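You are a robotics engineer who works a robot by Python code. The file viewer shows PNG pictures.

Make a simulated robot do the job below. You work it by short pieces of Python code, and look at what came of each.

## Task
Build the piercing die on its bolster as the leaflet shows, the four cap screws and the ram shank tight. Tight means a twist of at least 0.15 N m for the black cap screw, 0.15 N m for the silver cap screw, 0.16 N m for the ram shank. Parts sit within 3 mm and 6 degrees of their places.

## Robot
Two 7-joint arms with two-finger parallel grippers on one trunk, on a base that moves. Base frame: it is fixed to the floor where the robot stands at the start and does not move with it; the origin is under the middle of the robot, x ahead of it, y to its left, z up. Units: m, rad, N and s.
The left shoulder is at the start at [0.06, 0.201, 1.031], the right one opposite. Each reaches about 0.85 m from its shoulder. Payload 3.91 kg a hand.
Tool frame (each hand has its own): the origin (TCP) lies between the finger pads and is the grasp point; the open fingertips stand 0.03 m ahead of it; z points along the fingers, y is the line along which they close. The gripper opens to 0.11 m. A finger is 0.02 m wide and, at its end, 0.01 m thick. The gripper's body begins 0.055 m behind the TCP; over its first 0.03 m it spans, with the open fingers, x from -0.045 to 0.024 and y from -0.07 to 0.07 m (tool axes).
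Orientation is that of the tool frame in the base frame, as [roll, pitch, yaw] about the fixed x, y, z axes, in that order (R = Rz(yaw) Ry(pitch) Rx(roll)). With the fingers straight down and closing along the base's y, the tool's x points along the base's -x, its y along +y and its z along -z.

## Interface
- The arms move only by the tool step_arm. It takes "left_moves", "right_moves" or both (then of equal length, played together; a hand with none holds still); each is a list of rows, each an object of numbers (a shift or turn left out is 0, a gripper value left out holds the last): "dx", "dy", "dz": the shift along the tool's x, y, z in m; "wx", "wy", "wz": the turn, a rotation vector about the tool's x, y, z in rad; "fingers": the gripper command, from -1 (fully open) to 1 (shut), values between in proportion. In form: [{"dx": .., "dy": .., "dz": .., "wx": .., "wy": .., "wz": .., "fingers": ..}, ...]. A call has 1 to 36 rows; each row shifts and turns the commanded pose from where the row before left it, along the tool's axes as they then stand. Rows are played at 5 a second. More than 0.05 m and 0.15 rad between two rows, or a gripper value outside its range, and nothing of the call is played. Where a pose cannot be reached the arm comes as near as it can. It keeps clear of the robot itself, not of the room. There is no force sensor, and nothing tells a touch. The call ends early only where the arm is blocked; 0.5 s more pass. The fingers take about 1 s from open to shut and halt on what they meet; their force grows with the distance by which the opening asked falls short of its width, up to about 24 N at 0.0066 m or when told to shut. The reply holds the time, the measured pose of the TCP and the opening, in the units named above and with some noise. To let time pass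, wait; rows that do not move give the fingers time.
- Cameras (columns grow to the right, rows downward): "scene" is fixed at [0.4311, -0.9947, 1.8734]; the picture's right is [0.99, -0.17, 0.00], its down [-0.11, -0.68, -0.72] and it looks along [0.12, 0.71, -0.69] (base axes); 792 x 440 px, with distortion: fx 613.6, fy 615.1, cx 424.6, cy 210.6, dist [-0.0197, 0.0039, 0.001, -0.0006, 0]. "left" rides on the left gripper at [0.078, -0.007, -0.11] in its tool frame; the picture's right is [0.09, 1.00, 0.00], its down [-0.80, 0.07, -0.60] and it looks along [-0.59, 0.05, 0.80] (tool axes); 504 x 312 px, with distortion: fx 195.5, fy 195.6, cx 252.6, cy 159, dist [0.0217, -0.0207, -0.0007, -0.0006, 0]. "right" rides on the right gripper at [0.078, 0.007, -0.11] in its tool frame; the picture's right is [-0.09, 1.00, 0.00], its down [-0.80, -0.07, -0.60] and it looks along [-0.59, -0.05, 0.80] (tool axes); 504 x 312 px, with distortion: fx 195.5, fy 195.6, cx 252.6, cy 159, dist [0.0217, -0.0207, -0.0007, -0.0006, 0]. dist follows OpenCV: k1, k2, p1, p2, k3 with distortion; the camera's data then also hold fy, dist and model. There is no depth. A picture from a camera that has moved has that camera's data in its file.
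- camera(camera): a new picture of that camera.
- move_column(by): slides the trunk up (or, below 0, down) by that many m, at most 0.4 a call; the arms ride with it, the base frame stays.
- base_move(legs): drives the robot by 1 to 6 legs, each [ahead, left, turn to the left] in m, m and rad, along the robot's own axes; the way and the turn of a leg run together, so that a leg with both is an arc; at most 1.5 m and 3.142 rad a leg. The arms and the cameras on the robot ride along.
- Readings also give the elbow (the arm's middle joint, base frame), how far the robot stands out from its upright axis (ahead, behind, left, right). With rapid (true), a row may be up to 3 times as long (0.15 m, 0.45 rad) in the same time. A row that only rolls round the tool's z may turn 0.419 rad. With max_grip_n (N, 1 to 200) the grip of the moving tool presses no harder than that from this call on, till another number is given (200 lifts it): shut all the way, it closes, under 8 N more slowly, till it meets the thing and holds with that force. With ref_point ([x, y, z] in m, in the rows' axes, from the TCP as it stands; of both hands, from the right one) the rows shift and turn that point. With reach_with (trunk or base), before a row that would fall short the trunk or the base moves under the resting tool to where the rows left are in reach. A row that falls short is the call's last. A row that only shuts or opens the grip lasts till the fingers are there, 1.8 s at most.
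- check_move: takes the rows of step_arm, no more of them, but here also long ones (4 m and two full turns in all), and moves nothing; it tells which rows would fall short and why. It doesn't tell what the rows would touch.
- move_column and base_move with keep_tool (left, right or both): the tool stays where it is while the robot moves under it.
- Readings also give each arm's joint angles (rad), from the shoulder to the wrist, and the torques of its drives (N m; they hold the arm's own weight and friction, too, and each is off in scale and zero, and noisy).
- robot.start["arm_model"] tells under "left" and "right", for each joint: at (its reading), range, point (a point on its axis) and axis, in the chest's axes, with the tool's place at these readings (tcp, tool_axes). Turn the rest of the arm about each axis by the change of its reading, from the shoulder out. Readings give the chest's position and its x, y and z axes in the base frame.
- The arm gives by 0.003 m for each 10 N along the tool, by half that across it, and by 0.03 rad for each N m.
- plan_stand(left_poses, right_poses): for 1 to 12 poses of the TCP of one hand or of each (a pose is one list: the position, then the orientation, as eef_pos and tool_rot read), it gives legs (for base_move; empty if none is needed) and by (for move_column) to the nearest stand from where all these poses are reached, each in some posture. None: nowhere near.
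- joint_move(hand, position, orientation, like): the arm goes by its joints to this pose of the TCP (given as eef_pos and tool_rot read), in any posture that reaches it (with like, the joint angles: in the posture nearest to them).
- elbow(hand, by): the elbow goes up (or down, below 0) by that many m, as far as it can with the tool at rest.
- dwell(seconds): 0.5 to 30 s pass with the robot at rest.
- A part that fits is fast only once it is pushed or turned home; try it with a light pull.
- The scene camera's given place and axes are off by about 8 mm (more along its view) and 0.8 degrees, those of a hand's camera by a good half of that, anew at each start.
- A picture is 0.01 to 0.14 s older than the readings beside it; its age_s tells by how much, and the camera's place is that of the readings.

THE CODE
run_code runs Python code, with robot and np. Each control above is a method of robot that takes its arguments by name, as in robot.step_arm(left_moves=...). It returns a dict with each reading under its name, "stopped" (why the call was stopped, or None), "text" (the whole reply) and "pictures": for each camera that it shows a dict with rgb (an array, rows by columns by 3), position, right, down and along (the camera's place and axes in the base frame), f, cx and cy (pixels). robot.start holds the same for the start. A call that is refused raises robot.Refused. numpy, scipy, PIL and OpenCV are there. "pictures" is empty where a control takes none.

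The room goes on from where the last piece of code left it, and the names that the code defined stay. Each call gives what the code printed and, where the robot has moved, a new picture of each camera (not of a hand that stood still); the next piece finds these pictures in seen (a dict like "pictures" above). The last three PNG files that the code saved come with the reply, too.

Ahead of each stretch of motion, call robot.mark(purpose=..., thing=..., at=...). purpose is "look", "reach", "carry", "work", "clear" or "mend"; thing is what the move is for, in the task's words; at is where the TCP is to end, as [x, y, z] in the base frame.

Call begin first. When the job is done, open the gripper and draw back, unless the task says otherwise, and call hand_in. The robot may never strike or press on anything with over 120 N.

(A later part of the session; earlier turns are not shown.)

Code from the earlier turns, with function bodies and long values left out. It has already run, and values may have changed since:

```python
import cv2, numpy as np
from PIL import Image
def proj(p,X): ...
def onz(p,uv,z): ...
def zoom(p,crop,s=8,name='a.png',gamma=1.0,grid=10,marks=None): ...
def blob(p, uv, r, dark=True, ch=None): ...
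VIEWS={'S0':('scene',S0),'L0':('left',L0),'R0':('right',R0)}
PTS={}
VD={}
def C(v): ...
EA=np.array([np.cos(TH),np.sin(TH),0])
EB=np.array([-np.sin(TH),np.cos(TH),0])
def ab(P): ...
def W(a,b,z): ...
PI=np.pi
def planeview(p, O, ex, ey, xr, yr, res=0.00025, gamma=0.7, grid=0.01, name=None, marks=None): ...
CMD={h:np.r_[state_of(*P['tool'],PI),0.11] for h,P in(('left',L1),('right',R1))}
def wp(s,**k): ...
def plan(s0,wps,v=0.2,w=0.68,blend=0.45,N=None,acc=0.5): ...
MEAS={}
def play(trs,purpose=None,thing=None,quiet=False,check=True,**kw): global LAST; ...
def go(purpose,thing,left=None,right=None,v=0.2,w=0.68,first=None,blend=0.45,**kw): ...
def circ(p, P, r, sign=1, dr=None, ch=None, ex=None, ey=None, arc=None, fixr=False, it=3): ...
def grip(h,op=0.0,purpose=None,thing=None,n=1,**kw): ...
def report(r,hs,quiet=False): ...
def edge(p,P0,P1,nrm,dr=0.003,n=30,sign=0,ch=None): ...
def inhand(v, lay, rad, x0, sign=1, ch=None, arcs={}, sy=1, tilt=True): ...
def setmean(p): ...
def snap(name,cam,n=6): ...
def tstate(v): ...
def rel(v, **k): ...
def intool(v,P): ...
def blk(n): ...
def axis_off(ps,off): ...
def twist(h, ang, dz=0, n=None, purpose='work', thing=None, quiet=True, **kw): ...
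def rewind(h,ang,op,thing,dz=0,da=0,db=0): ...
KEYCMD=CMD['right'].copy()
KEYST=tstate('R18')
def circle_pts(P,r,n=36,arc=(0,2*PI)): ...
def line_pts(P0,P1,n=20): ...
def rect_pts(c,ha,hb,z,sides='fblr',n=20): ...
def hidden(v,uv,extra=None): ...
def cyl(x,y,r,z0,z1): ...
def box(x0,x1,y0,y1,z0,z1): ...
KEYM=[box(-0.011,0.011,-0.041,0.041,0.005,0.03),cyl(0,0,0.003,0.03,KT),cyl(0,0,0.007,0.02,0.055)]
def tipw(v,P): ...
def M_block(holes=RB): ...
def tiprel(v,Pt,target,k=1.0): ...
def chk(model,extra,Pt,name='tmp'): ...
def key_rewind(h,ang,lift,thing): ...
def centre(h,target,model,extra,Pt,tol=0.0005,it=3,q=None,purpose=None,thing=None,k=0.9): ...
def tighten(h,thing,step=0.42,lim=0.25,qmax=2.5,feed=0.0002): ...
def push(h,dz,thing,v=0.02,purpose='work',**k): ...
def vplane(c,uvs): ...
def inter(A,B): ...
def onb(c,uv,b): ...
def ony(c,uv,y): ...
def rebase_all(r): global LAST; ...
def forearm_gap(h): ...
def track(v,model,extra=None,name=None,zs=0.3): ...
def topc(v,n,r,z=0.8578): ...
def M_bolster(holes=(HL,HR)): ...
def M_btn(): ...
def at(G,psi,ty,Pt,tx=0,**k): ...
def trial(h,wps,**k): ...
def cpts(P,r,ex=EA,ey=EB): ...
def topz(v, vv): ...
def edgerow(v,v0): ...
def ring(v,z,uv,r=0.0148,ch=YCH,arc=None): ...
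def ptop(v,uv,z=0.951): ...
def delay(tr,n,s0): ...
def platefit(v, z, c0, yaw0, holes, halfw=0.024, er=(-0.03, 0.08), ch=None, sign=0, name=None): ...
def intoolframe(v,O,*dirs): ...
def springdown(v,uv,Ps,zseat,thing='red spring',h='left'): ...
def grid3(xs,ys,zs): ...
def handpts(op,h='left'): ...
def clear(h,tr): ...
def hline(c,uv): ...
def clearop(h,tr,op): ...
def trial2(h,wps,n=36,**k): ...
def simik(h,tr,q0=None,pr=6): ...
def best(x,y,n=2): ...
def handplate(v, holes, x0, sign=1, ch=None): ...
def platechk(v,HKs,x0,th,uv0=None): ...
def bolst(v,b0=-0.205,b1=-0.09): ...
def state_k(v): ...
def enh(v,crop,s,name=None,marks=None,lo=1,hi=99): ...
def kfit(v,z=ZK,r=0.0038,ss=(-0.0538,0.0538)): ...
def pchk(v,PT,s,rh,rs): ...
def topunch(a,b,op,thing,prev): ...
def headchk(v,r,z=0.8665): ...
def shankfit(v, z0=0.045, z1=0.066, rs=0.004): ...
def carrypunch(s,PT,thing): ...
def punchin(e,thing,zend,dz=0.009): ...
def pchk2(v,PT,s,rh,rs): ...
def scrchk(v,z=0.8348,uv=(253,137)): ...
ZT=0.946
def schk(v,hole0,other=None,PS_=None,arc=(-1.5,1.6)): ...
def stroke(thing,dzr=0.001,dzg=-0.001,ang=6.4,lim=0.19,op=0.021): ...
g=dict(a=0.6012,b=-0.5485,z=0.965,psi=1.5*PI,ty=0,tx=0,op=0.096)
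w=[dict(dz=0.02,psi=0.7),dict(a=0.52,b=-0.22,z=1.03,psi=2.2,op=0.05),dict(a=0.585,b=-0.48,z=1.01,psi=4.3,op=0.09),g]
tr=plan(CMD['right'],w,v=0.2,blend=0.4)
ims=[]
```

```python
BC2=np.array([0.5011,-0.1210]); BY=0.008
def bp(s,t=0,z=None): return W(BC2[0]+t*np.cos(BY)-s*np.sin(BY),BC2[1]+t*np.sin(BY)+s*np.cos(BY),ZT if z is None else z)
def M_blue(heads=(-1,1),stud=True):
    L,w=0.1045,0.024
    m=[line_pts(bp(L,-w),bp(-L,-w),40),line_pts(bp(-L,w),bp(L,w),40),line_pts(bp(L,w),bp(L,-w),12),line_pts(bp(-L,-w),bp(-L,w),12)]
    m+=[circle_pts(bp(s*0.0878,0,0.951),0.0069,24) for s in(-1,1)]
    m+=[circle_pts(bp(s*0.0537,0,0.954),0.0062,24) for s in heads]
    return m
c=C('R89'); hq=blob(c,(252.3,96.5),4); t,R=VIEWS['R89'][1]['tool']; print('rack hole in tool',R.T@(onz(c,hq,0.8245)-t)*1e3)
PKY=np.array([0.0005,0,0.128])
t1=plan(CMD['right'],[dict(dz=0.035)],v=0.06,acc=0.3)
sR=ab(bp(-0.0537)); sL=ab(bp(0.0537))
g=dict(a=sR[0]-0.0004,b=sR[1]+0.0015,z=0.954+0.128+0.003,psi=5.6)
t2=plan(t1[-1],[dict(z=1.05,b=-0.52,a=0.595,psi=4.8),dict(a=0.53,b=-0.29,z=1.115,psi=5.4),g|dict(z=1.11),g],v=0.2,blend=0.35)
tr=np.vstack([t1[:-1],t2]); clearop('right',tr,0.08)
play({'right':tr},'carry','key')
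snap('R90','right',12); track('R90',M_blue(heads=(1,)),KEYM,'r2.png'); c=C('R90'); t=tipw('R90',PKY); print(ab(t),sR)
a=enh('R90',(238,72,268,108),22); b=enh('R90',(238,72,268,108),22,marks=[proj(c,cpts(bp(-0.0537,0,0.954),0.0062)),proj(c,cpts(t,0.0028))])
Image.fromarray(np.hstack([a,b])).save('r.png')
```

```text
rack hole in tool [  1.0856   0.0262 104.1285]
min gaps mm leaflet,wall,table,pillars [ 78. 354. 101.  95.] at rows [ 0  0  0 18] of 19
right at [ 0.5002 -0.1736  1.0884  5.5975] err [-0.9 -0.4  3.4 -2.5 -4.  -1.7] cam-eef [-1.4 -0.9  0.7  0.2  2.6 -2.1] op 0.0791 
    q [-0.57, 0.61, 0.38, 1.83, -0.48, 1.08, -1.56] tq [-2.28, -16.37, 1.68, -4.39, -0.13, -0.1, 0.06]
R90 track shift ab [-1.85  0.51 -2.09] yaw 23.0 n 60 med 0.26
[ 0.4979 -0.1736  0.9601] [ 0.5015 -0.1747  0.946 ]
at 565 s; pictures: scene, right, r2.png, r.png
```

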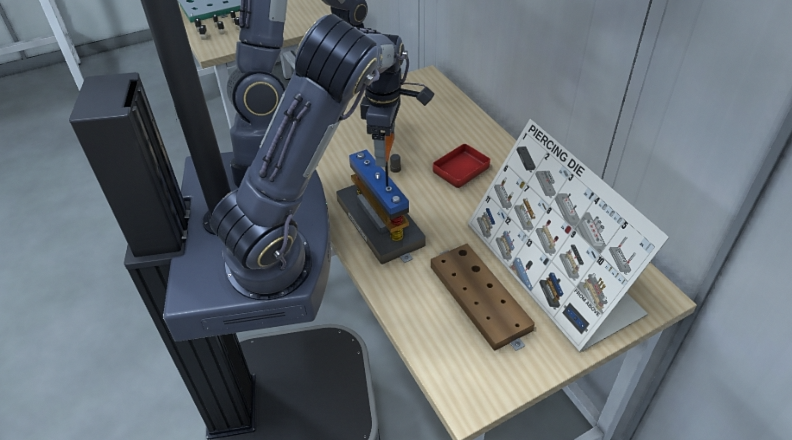

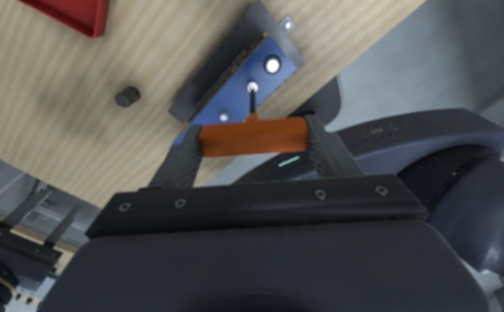

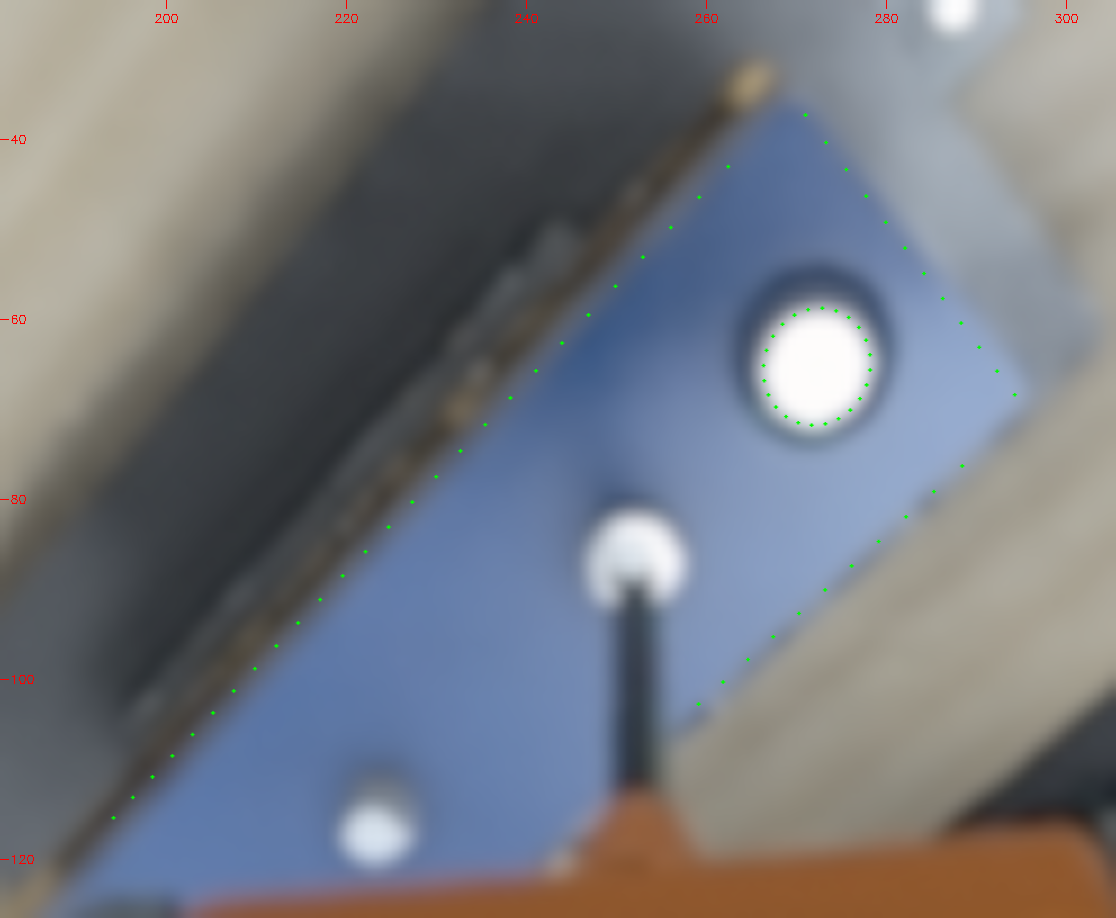

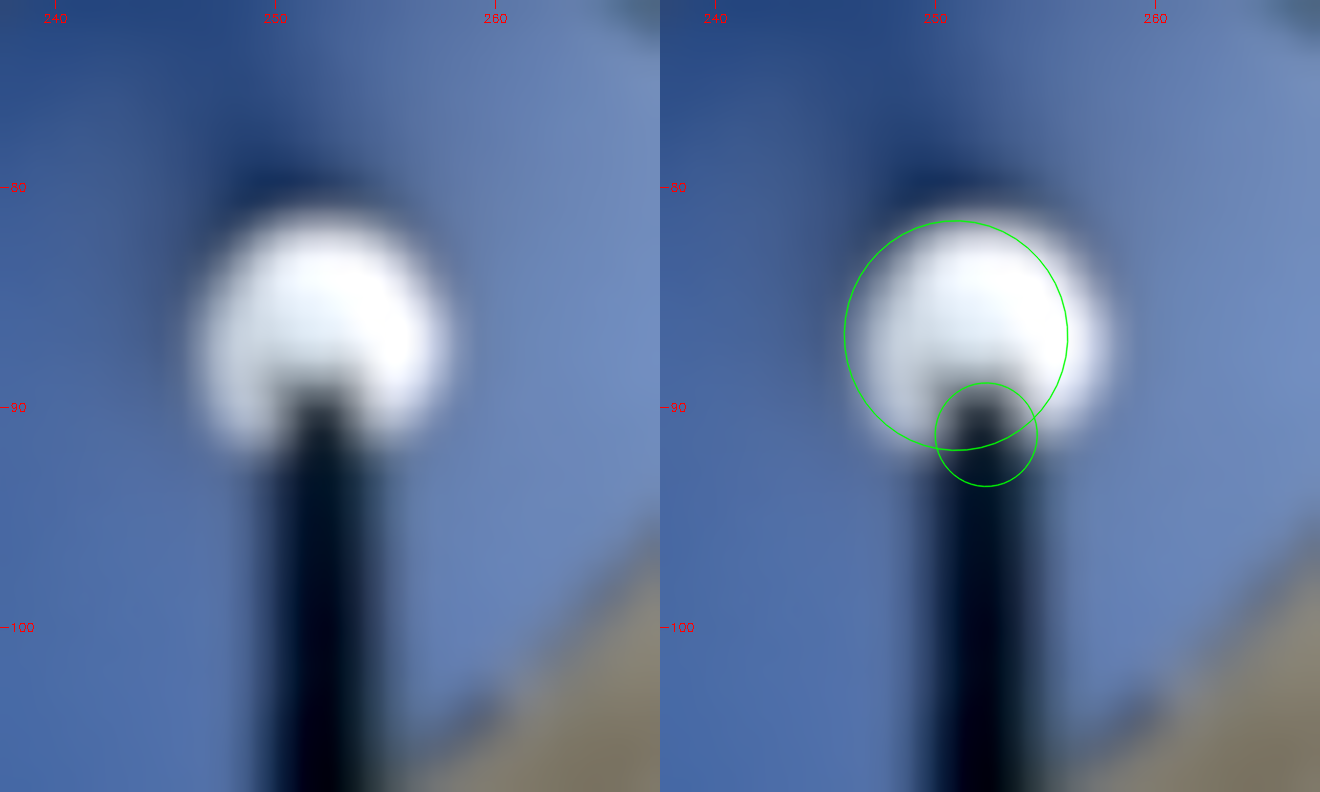

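```python
def keychk(v,s,zh=0.954,snapit=True):
    if snapit: snap(v,'right',12)
    VD.pop(v,None); c=C(v); t=tipw(v,PKY); a0=tstate(v)[3]%(2*PI)
    Q,r,e=circ(c,W(ab(t)[0],ab(t)[1],zh) if s is None else W(s[0],s[1],zh),0.0066,-1,dr=0.003,arc=(a0-2.2,a0+2.2),ch=[1,0.3,-0.3])
    er=ab(Q)-ab(t); print('head',ab(Q),'r %.2f e %.2f'%(r*1e3,e*1e3),'tip',ab(t),'to head',er*1e3)
    a=enh(v,(238,72,268,108),22); b=enh(v,(238,72,268,108),22,marks=[proj(c,cpts(Q,r)),proj(c,cpts(t,0.0028))])
    Image.fromarray(np.hstack([a,b])).save('r.png'); return er
er=keychk('R90',sR,snapit=False)
go('work','key',right=[dict(da=0.75*er[0],db=0.75*er[1],dz=er[2]+0.0018)],v=0.02)
er=keychk('R91',sR)
```

```text
head [ 0.5018 -0.1757  0.954 ] r 6.47 e 0.12 tip [ 0.4996 -0.174   0.9607] to head [ 2.2261 -1.7279 -6.7402]
right at [ 0.5017 -0.1741  1.081   5.5975] err [-1.1  0.4  0.9 -2.5 -4.  -1.7] cam-eef [ 1.4 -2.   1.4  0.   2.2 -3.4] op 0.0791 
    q [-0.56, 0.62, 0.38, 1.84, -0.49, 1.06, -1.57] tq [-2.35, -15.71, 1.58, -4.37, -0.18, -0.12, 0.05]
head [ 0.5021 -0.1744  0.954 ] r 6.71 e 0.08 tip [ 0.5024 -0.1751  0.9537] to head [-0.3534  0.703   0.2969]
at 566 s; pictures: scene, right, r.png
```

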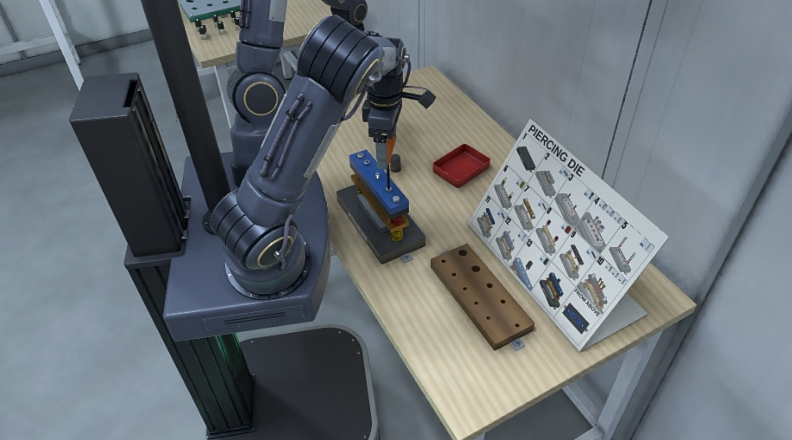

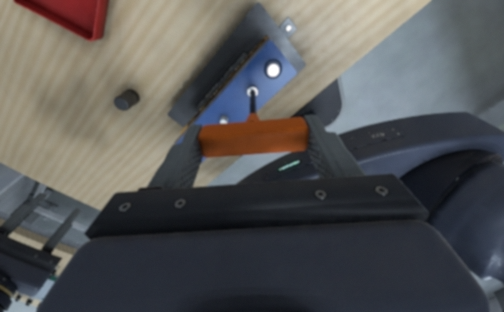

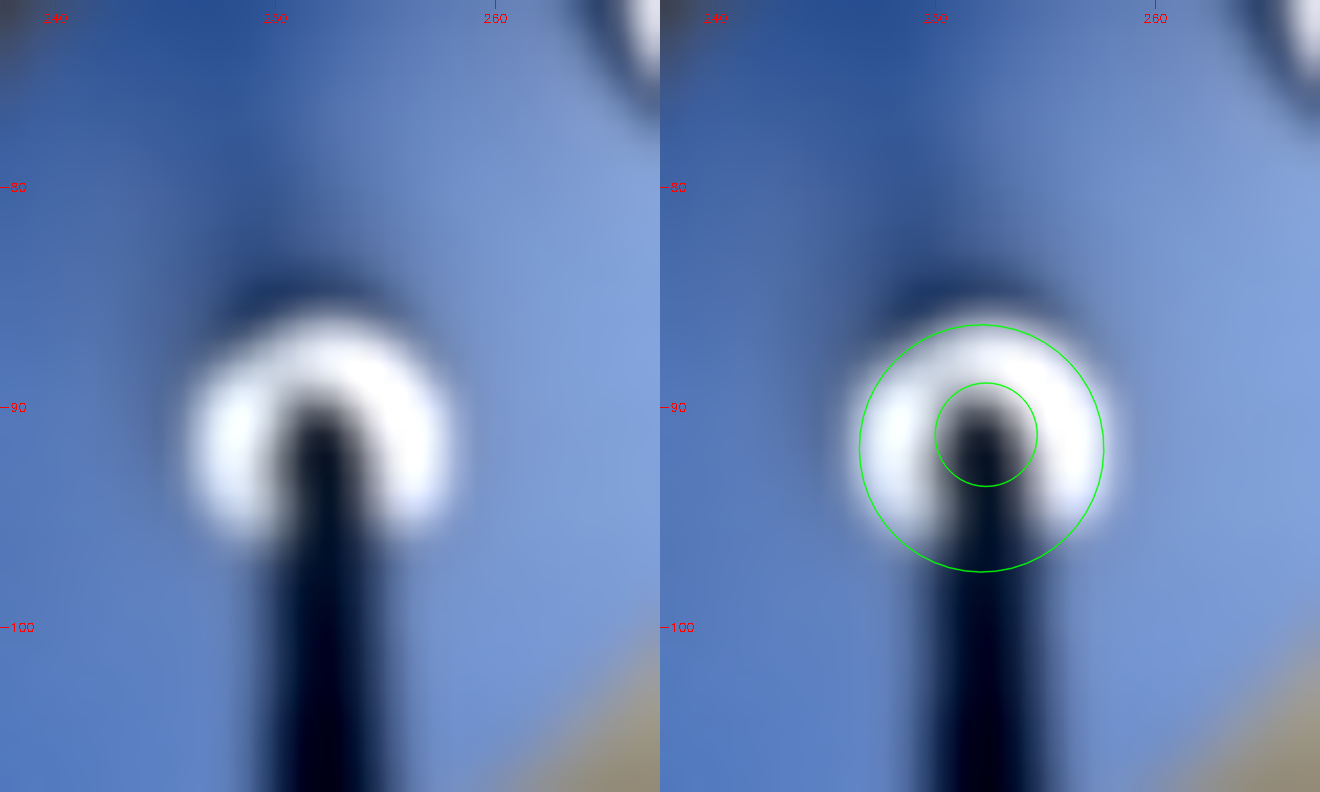

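```python
m=push('right',-0.0025,'key',v=0.015)
er=keychk('R92',sR)
```

```text
moved -1.5 of -2.5 pos [ 0.5022 -0.174   1.0795] err [-0.6  0.5  1.9 -2.5 -7.  -3.9] op 0.0791 tq [-2.36, -15.49, 0.99, -4.71, -0.61, -0.52, 0.09]
head [ 0.5021 -0.1745  0.954 ] r 6.66 e 0.13 tip [ 0.5021 -0.1745  0.9528] to head [0.0016 0.0224 1.2092]
at 567 s; pictures: scene, r.png
```

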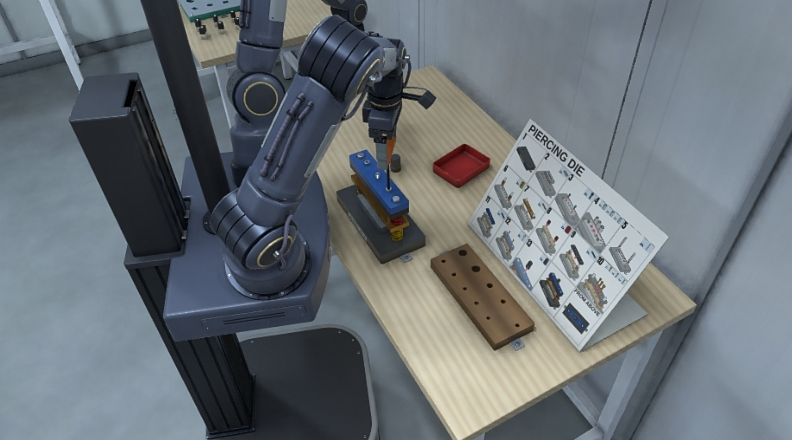

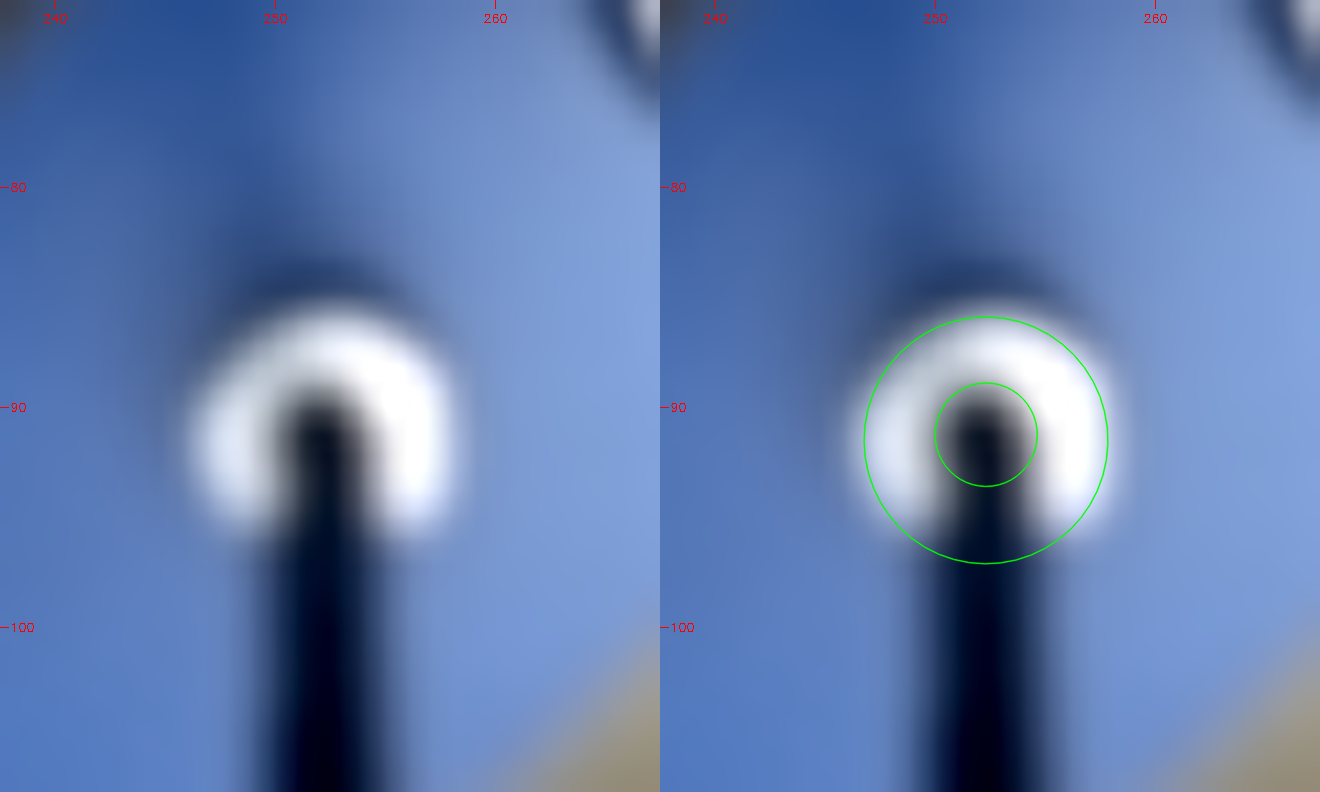

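```python
def keyin(thing='silver cap screw',steps=5):
    for i in range(steps):
        err=MEAS['right'][2]-CMD['right'][2]
        r=twist('right',0.25,-0.001 if err<0.0028 else -0.0001,n=3,thing=thing)
        if abs(r['right_joint torques'][6])>0.25: return True
    return False
print(keyin())
```

```text
psi 5.35 pos [ 0.5027 -0.1738  1.0795] err [-0.1  0.7  2.9 -0.5 -7.  -6.9] op 0.0791 q7 -1.347 tq [-2.35, -14.63, 0.41, -5.0, -0.64, -0.26, 0.08]
psi 5.10 pos [ 0.5029 -0.1746  1.0779] err [  0.1  -0.1   1.4   0.5 -11.   -8.9] op 0.0791 q7 -1.131 tq [-2.36, -17.34, 0.43, -4.91, -0.7, -0.12, 0.07]
psi 4.86 pos [ 0.5021 -0.1745  1.0784] err [-0.7  0.   2.9  5.5 -4.  -5.9] op 0.0791 q7 -0.904 tq [-2.0, -14.73, -0.24, -4.91, -0.56, -0.15, 0.24]
psi 4.61 pos [ 0.5025 -0.1744  1.0784] err [-0.3  0.1  3.  12.5 -2.  -6.9] op 0.0791 q7 -0.703 tq [-1.61, -15.3, -0.88, -4.19, -0.55, -0.08, 0.53]
True
at 570 s; pictures: scene, right
```

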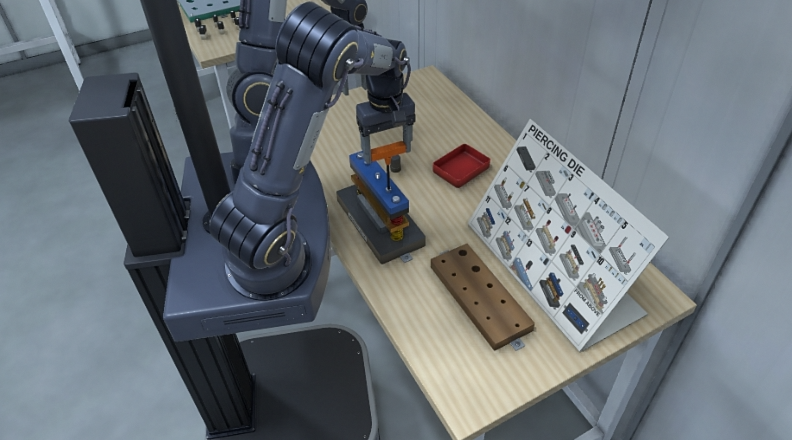

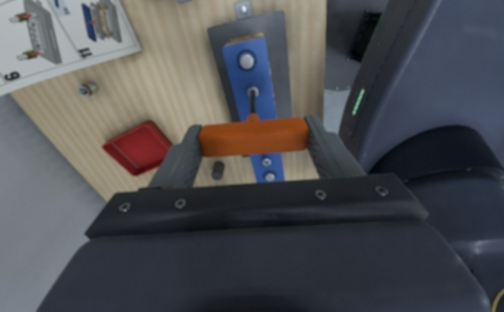

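```python
r=twist('right',-0.04,0.0015,n=2,thing='silver cap screw')
g=dict(a=sL[0]+0.0003,b=sL[1]+0.001,z=1.0835,psi=5.2)
go('carry','key',right=[dict(dz=0.012),dict(z=1.108,db=0.02,psi=4.8),g|dict(z=1.108,b=g['b']-0.01),g],v=0.12,blend=0.4)
er=keychk('R93',sL)
```

```text
psi 4.64 pos [ 0.5022 -0.1751  1.0784] err [-0.6 -0.7  1.5 -1.5 -4.  -9.9] op 0.0791 q7 -0.73 tq [-1.75, -16.25, 0.08, -4.73, -0.85, -0.06, 0.12]
right at [ 0.4997 -0.0666  1.0871  5.1995] err [-1.3 -0.3  3.6 -0.5 -1.   1.3] cam-eef [-0.   0.5 -0.4 -3.1  4.2 -0.8] op 0.0791 
    q [-0.85, 0.8, 0.31, 1.61, -0.42, 1.12, -1.04] tq [-1.98, -19.14, 1.12, -4.54, -0.22, -0.1, 0.05]
head [ 0.5007 -0.0663  0.954 ] r 6.72 e 0.08 tip [ 0.5004 -0.0666  0.9589] to head [ 0.316   0.343  -4.8779]
at 573 s; pictures: scene, right, r.png
```

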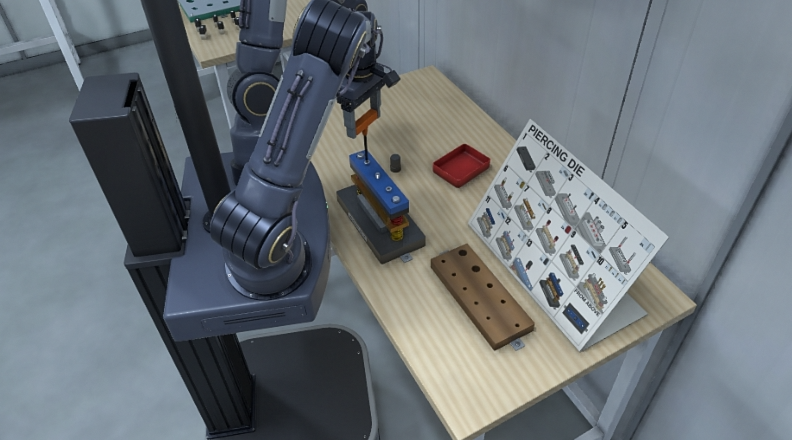

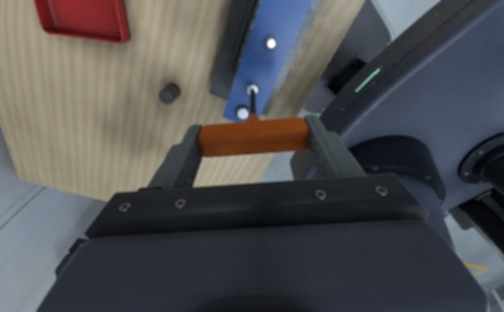

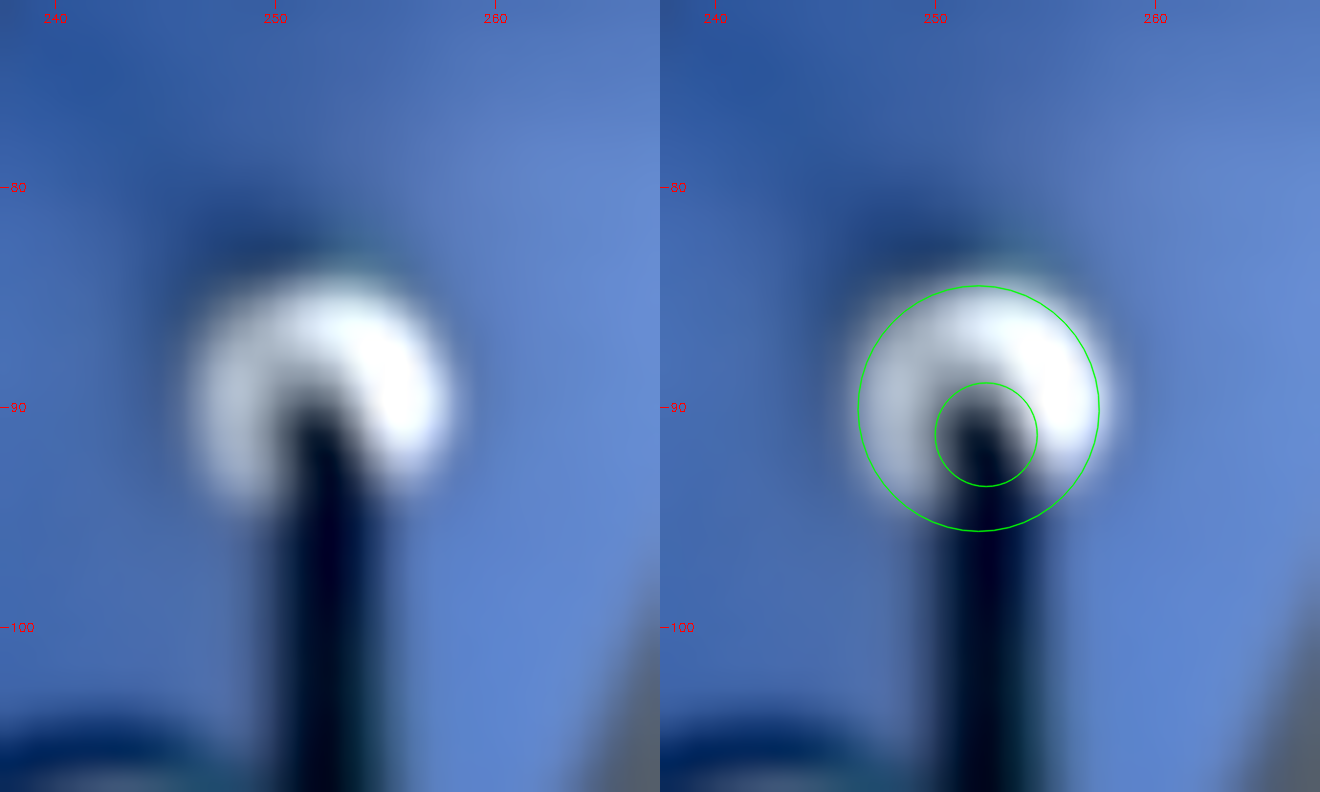

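```python
m=push('right',-0.0055,'key',v=0.015,da=0.0001,db=0.0002)
er=keychk('R94',sL)
```

```text
moved -6.4 of -5.5 pos [ 0.5003 -0.0671  1.0807] err [-0.8 -1.   2.7 -2.5 -1.   1.3] op 0.0791 tq [-2.84, -17.48, 1.3, -4.77, -0.1, -0.16, 0.13]
head [ 0.501  -0.0663  0.954 ] r 6.64 e 0.08 tip [ 0.5012 -0.0675  0.9533] to head [-0.1892  1.1159  0.6893]
at 574 s; pictures: scene, right, r.png
```

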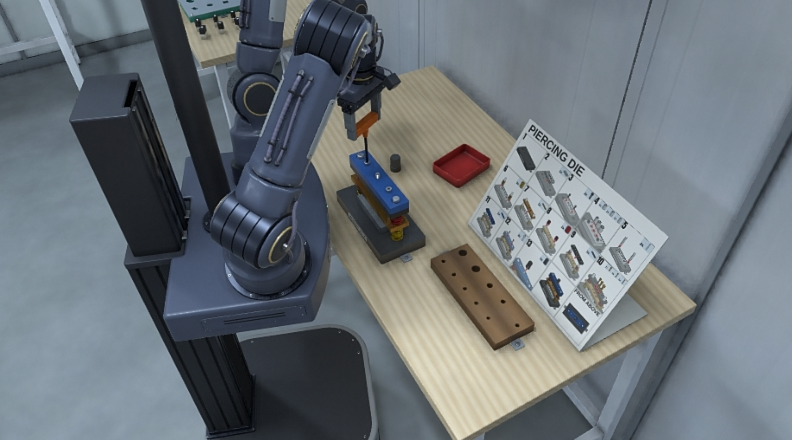

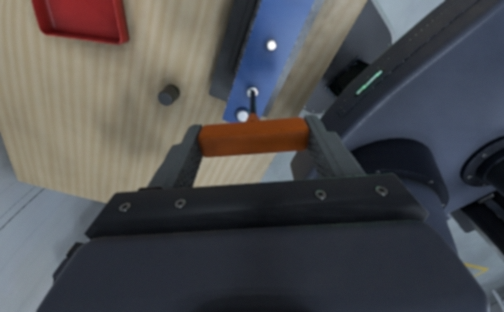

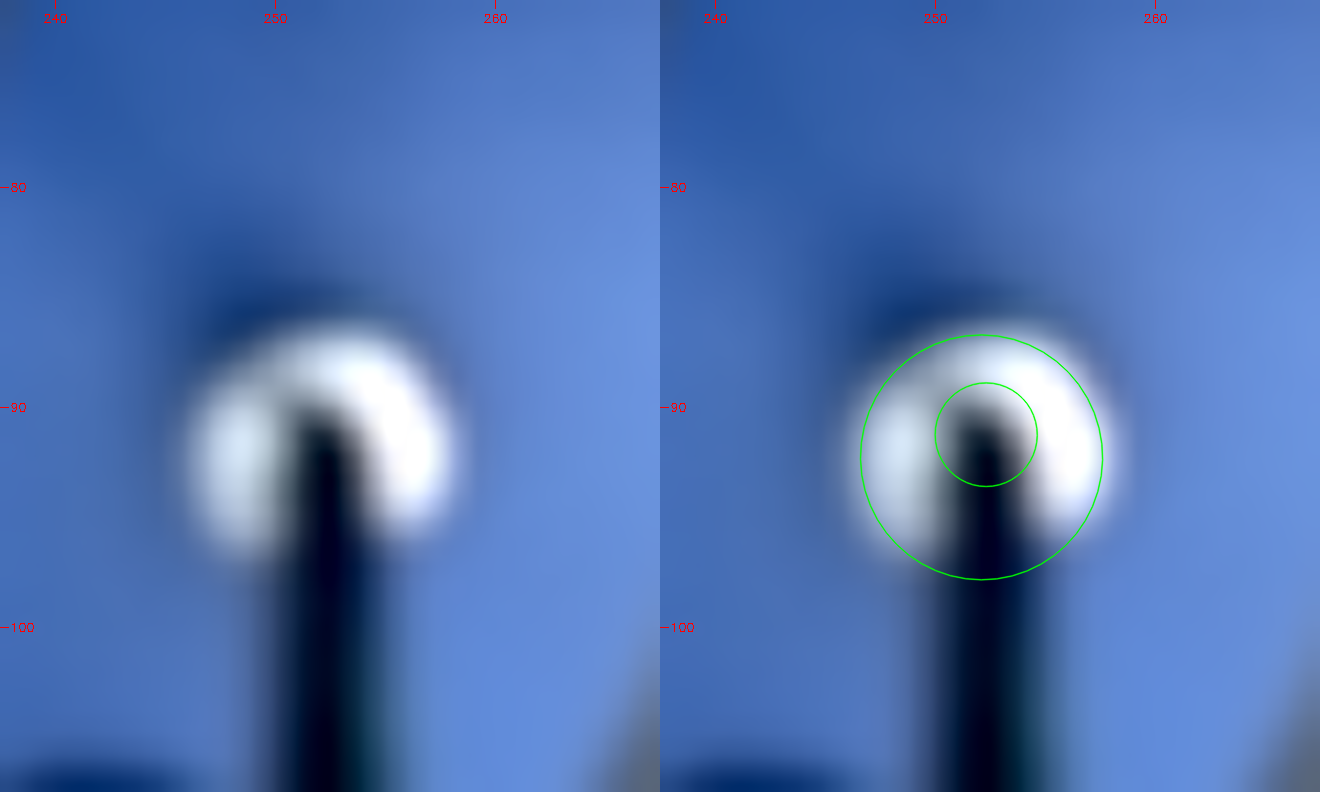

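```python
play({'right':np.array([wp(CMD['right'],db=0.0007)]*2)},'work','silver cap screw',quiet=True)
print(keyin(steps=6))
er=keychk('R95',sL)
```

```text
psi 4.95 pos [ 0.5014 -0.0655  1.0797] err [ 0.3 -0.1  2.7  0.5  1.  -5.9] op 0.0791 q7 -0.822 tq [-2.04, -18.78, 0.08, -4.83, -0.58, -0.27, 0.04]
psi 4.70 pos [ 0.501  -0.0675  1.0789] err [-0.1 -2.1  2.9  2.5  0.   1.3] op 0.0791 q7 -0.6 tq [-1.77, -19.83, 0.78, -5.17, -0.28, -0.03, 0.01]
psi 4.46 pos [ 0.5013 -0.0665  1.078 ] err [ 0.2 -1.1  2.1 12.5  1.  -0.7] op 0.0791 q7 -0.4 tq [-1.29, -20.43, -0.59, -5.0, -0.3, 0.2, 0.57]
True
head [ 0.5007 -0.0671  0.954 ] r 6.86 e 0.09 tip [ 0.5008 -0.0673  0.9511] to head [-0.1645  0.2356  2.9404]
at 578 s; pictures: scene, right, r.png
```

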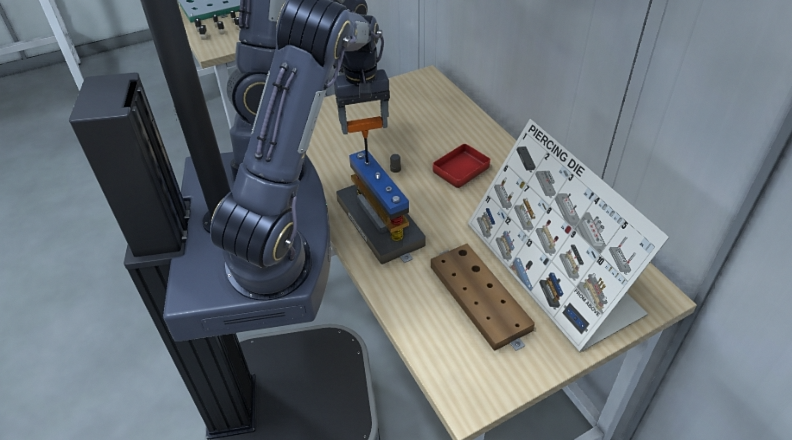

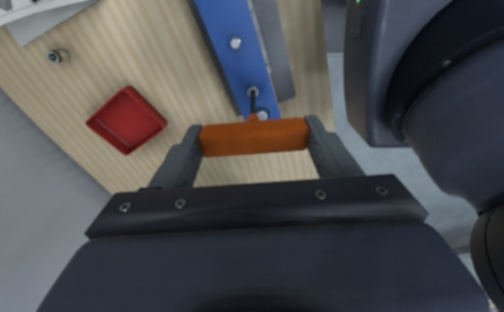

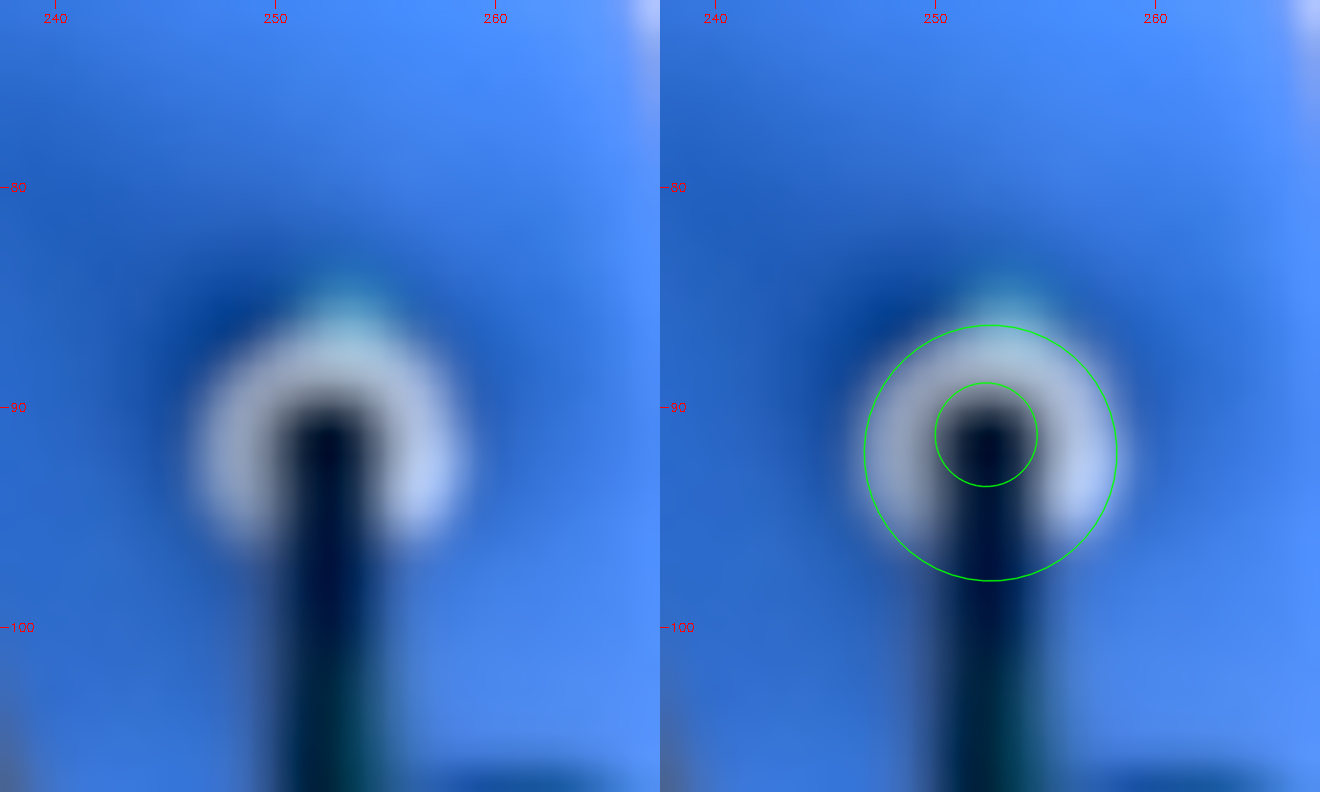

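```python
r=twist('right',-0.04,0.0015,n=2,thing='silver cap screw')
g=dict(a=0.6018,b=-0.5476,z=0.9555,psi=1.5*PI)
trR=plan(CMD['right'],[dict(dz=0.014),dict(z=1.115,db=-0.03),dict(a=0.53,b=-0.30,z=1.11,psi=4.62),g|dict(z=1.02),g],v=0.2,blend=0.4); clearop('right',trR,0.08)
SH=ab(PTS['shank'])
trL=plan(CMD['left'],[dict(a=0.625,b=0.08,z=0.96,psi=4.55),dict(a=SH[0],b=SH[1]+0.002,z=0.885,psi=4.5,op=0.044,ty=0,tx=0)],v=0.15); clear('left',trL)
print(len(trR),len(trL))
play({'right':trR,'left':delay(trL,8,CMD['left'])},'carry','key')
snap('R96','right',10); c=C('R96'); t=tipw('R96',PKY)
hq=onz(c,blob(c,proj(c,W(0.601,-0.5497,0.8245))+[0,-1],4),0.8245); print('tip',ab(t),'hole blob',ab(hq))
a=enh('R96',(238,72,268,108),22); b=enh('R96',(238,72,268,108),22,marks=[proj(c,cpts(W(0.601,-0.5497,0.8245),0.0038)),proj(c,cpts(t,0.0028))])
Image.fromarray(np.hstack([a,b])).save('r.png')
snap('L49','left',10); enh('L49',(205,75,290,160),10,'l.png');
```

```text
psi 4.49 pos [ 0.5004 -0.068   1.0775] err [-0.7 -2.6  0.1 -4.5 -3.   2.3] op 0.0791 q7 -0.415 tq [-1.9, -21.55, 0.54, -5.33, -0.59, 0.28, 0.04]
min gaps mm leaflet,wall,table,pillars [ 90. 354. 127. 100.] at rows [17 15 17  0] of 18
min gaps mm leaflet,wall,table,pillars [217. 320.  56.  76.] at rows [9 9 9 9] of 10
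18 10
right at [ 0.6022 -0.5478  0.9569  4.7175] err [ 0.4 -0.2  1.4  5.1  1.   0.3] cam-eef [ 1.2 -0.2  2.2 -0.1  3.9 -0.9] op 0.0791 
    q [0.07, 0.78, -0.04, 1.49, -0.42, 0.87, -1.73] tq [-4.08, -23.01, 1.03, -4.13, -0.13, -0.06, 0.07]
left at [0.6262 0.0405 0.8856 4.5005] err [-1.6 -0.3  0.6  0.5 -4.   3.6] cam-eef [ 1.  -1.9  1.2  1.5  2.1  1.4] op 0.0438 
    q [-0.02, 0.69, -0.47, 2.09, -0.14, 0.29, 1.49] tq [-4.78, -13.83, 0.14, -3.22, 0.04, 0.01, -0.05]
tip [ 0.6032 -0.5486  0.83  ] hole blob [ 0.6012 -0.5491  0.8245]
at 583 s; pictures: scene, right, left, r.png, l.png
```

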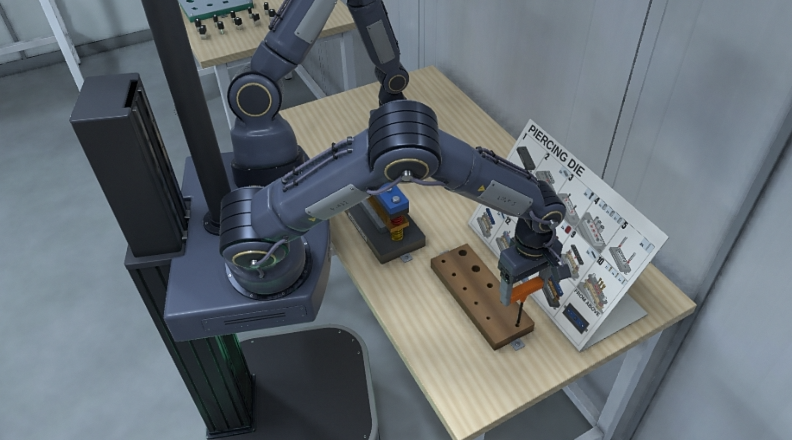

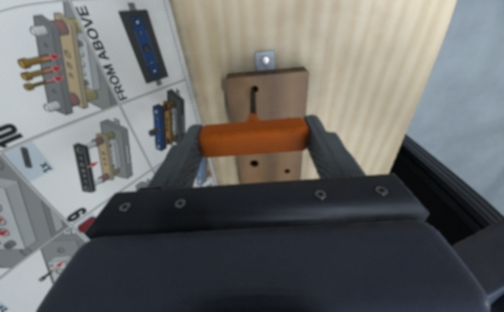

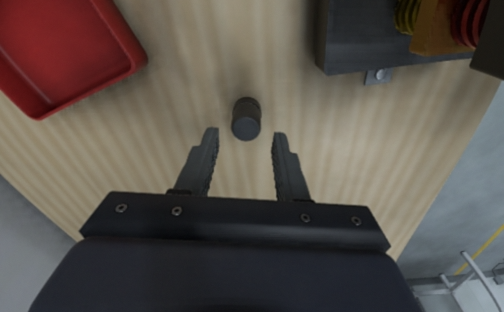

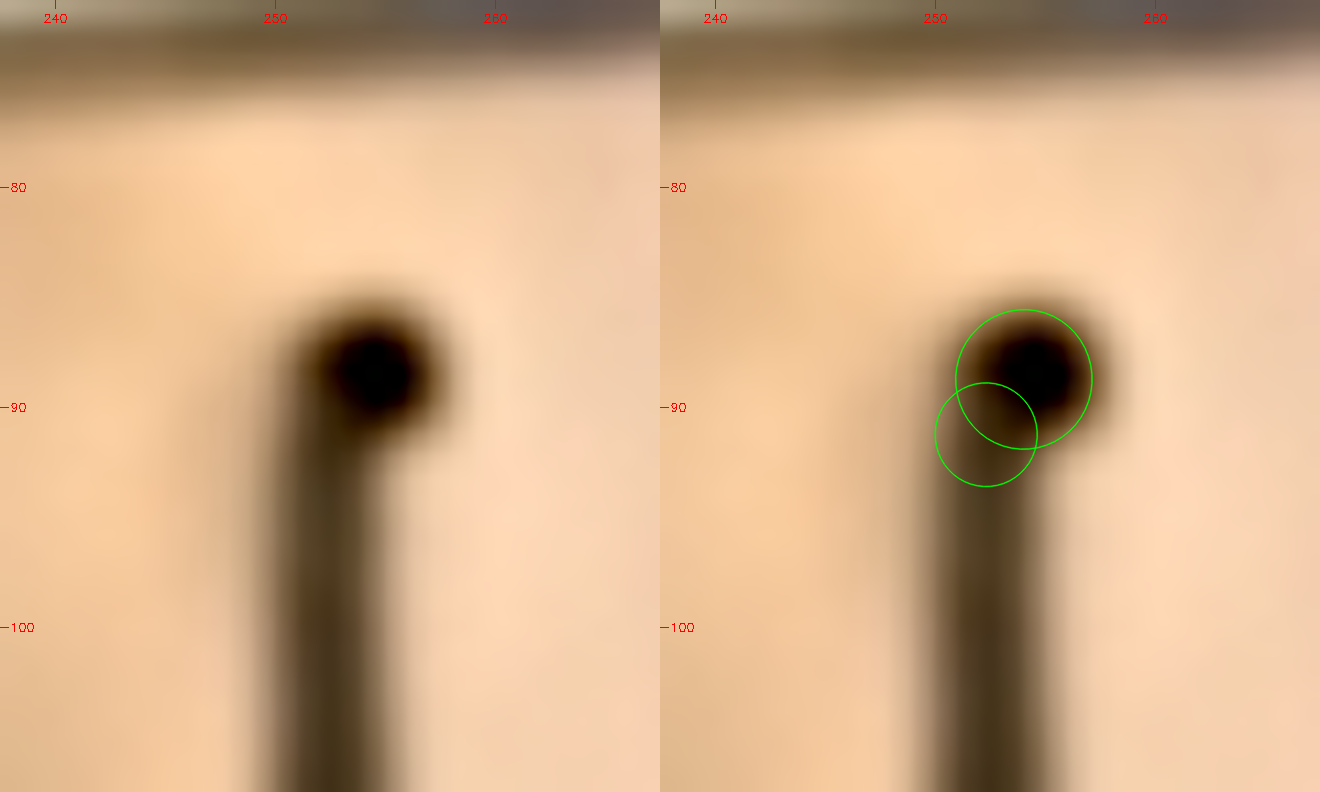

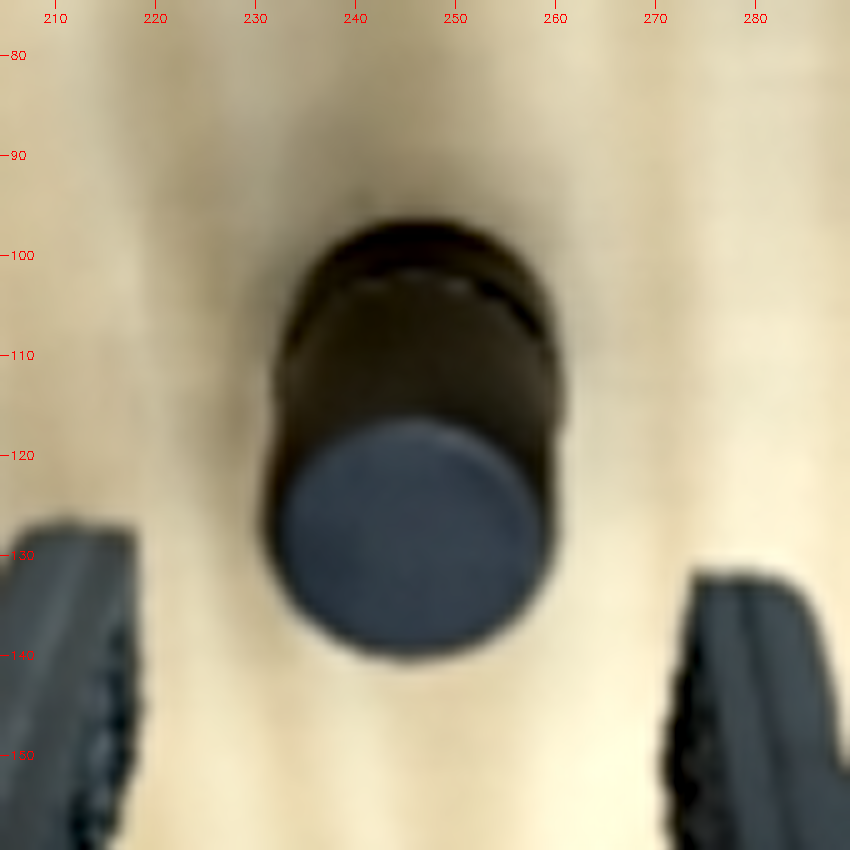

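```python
c=C('L49'); Q,r,e=circ(c,onz(c,np.array([245.4,128.2]),0.838),0.0125,1,dr=0.002,arc=(-0.3+4.5+PI-1.5,0.3+4.5+PI+1.5)); print('shank',ab(Q),r,e); sh=ab(Q)
wl=rel('L49',a=sh[0],b=sh[1],z=0.846,ty=0,tx=0)|dict(op=0.04)
go('carry','key',first='right',right=[dict(da=-0.0021,db=-0.0009,dz=-0.003)],left=[wl],v=0.06)
def rackchk(v):
    snap(v,'right',10); c=C(v); t=tipw(v,PKY)
    Q,r,e=circ(c,W(0.6007,-0.5498,0.8245),0.0038,1,dr=0.0015,arc=(1.5*PI-1.7,1.5*PI+1.7),fixr=True); er=ab(Q)-ab(t); print('hole',ab(Q),'to hole',er*1e3)
    a=enh(v,(238,72,268,108),22); b=enh(v,(238,72,268,108),22,marks=[proj(c,cpts(Q,0.0038)),proj(c,cpts(t,0.0028))])
    Image.fromarray(np.hstack([a,b])).save('r.png'); return er
er=rackchk('R97')
def shchk(v,z=0.838):
    snap(v,'left',10); c=C(v); s=tstate(v); a0=s[3]
    Q,r,e=circ(c,W(s[0],s[1],z),0.0125,1,dr=0.003,arc=(a0+PI-1.2,a0+PI+1.2),fixr=True); t,R=VIEWS[v][1]['tool']; print('shank',ab(Q),e,'off',(ab(Q)-s[:3])*1e3,'tool',(R.T@(Q-t)*1e3).round(2))
    enh(v,(205,100,290,175),10,'l.png',marks=[proj(c,cpts(Q,r))]); return ab(Q)-s[:3],R.T@(Q-t)
o,_=shchk('L50')
```

```text
shank [0.6275 0.0382 0.838 ] 0.013560583533116854 0.00013800784749235672
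right at [ 0.601  -0.5488  0.9529  4.7175] err [ 1.3 -0.3  0.4  5.1  1.   0.3] cam-eef [-0.6 -0.3  1.8 -2.3  2.5 -0.7] op 0.0791 
    q [0.07, 0.79, -0.04, 1.5, -0.42, 0.86, -1.74] tq [-3.8, -22.53, 1.05, -3.91, -0.15, -0.15, 0.01]
left at [0.629  0.0377 0.8462 4.4995] err [ 0.3 -1.7  1.4 -0.5  1.1  3.7] cam-eef [-1.7 -0.1  0.7  3.5  4.4 -0.3] op 0.0405 
    q [0.06, 0.81, -0.42, 2.06, -0.12, 0.2, 1.48] tq [-4.97, -15.3, 0.29, -2.11, 0.04, 0.02, -0.03]
hole [ 0.6012 -0.55    0.8245] to hole [ 0.0475 -0.3789 -1.3154]
shank [0.6294 0.0403 0.838 ] 0.00011397932137625718 off [ 1.3148  2.6185 -8.5271] tool [-2.89 -0.74  8.51]
at 585 s; pictures: scene, right, left, r.png, l.png
```

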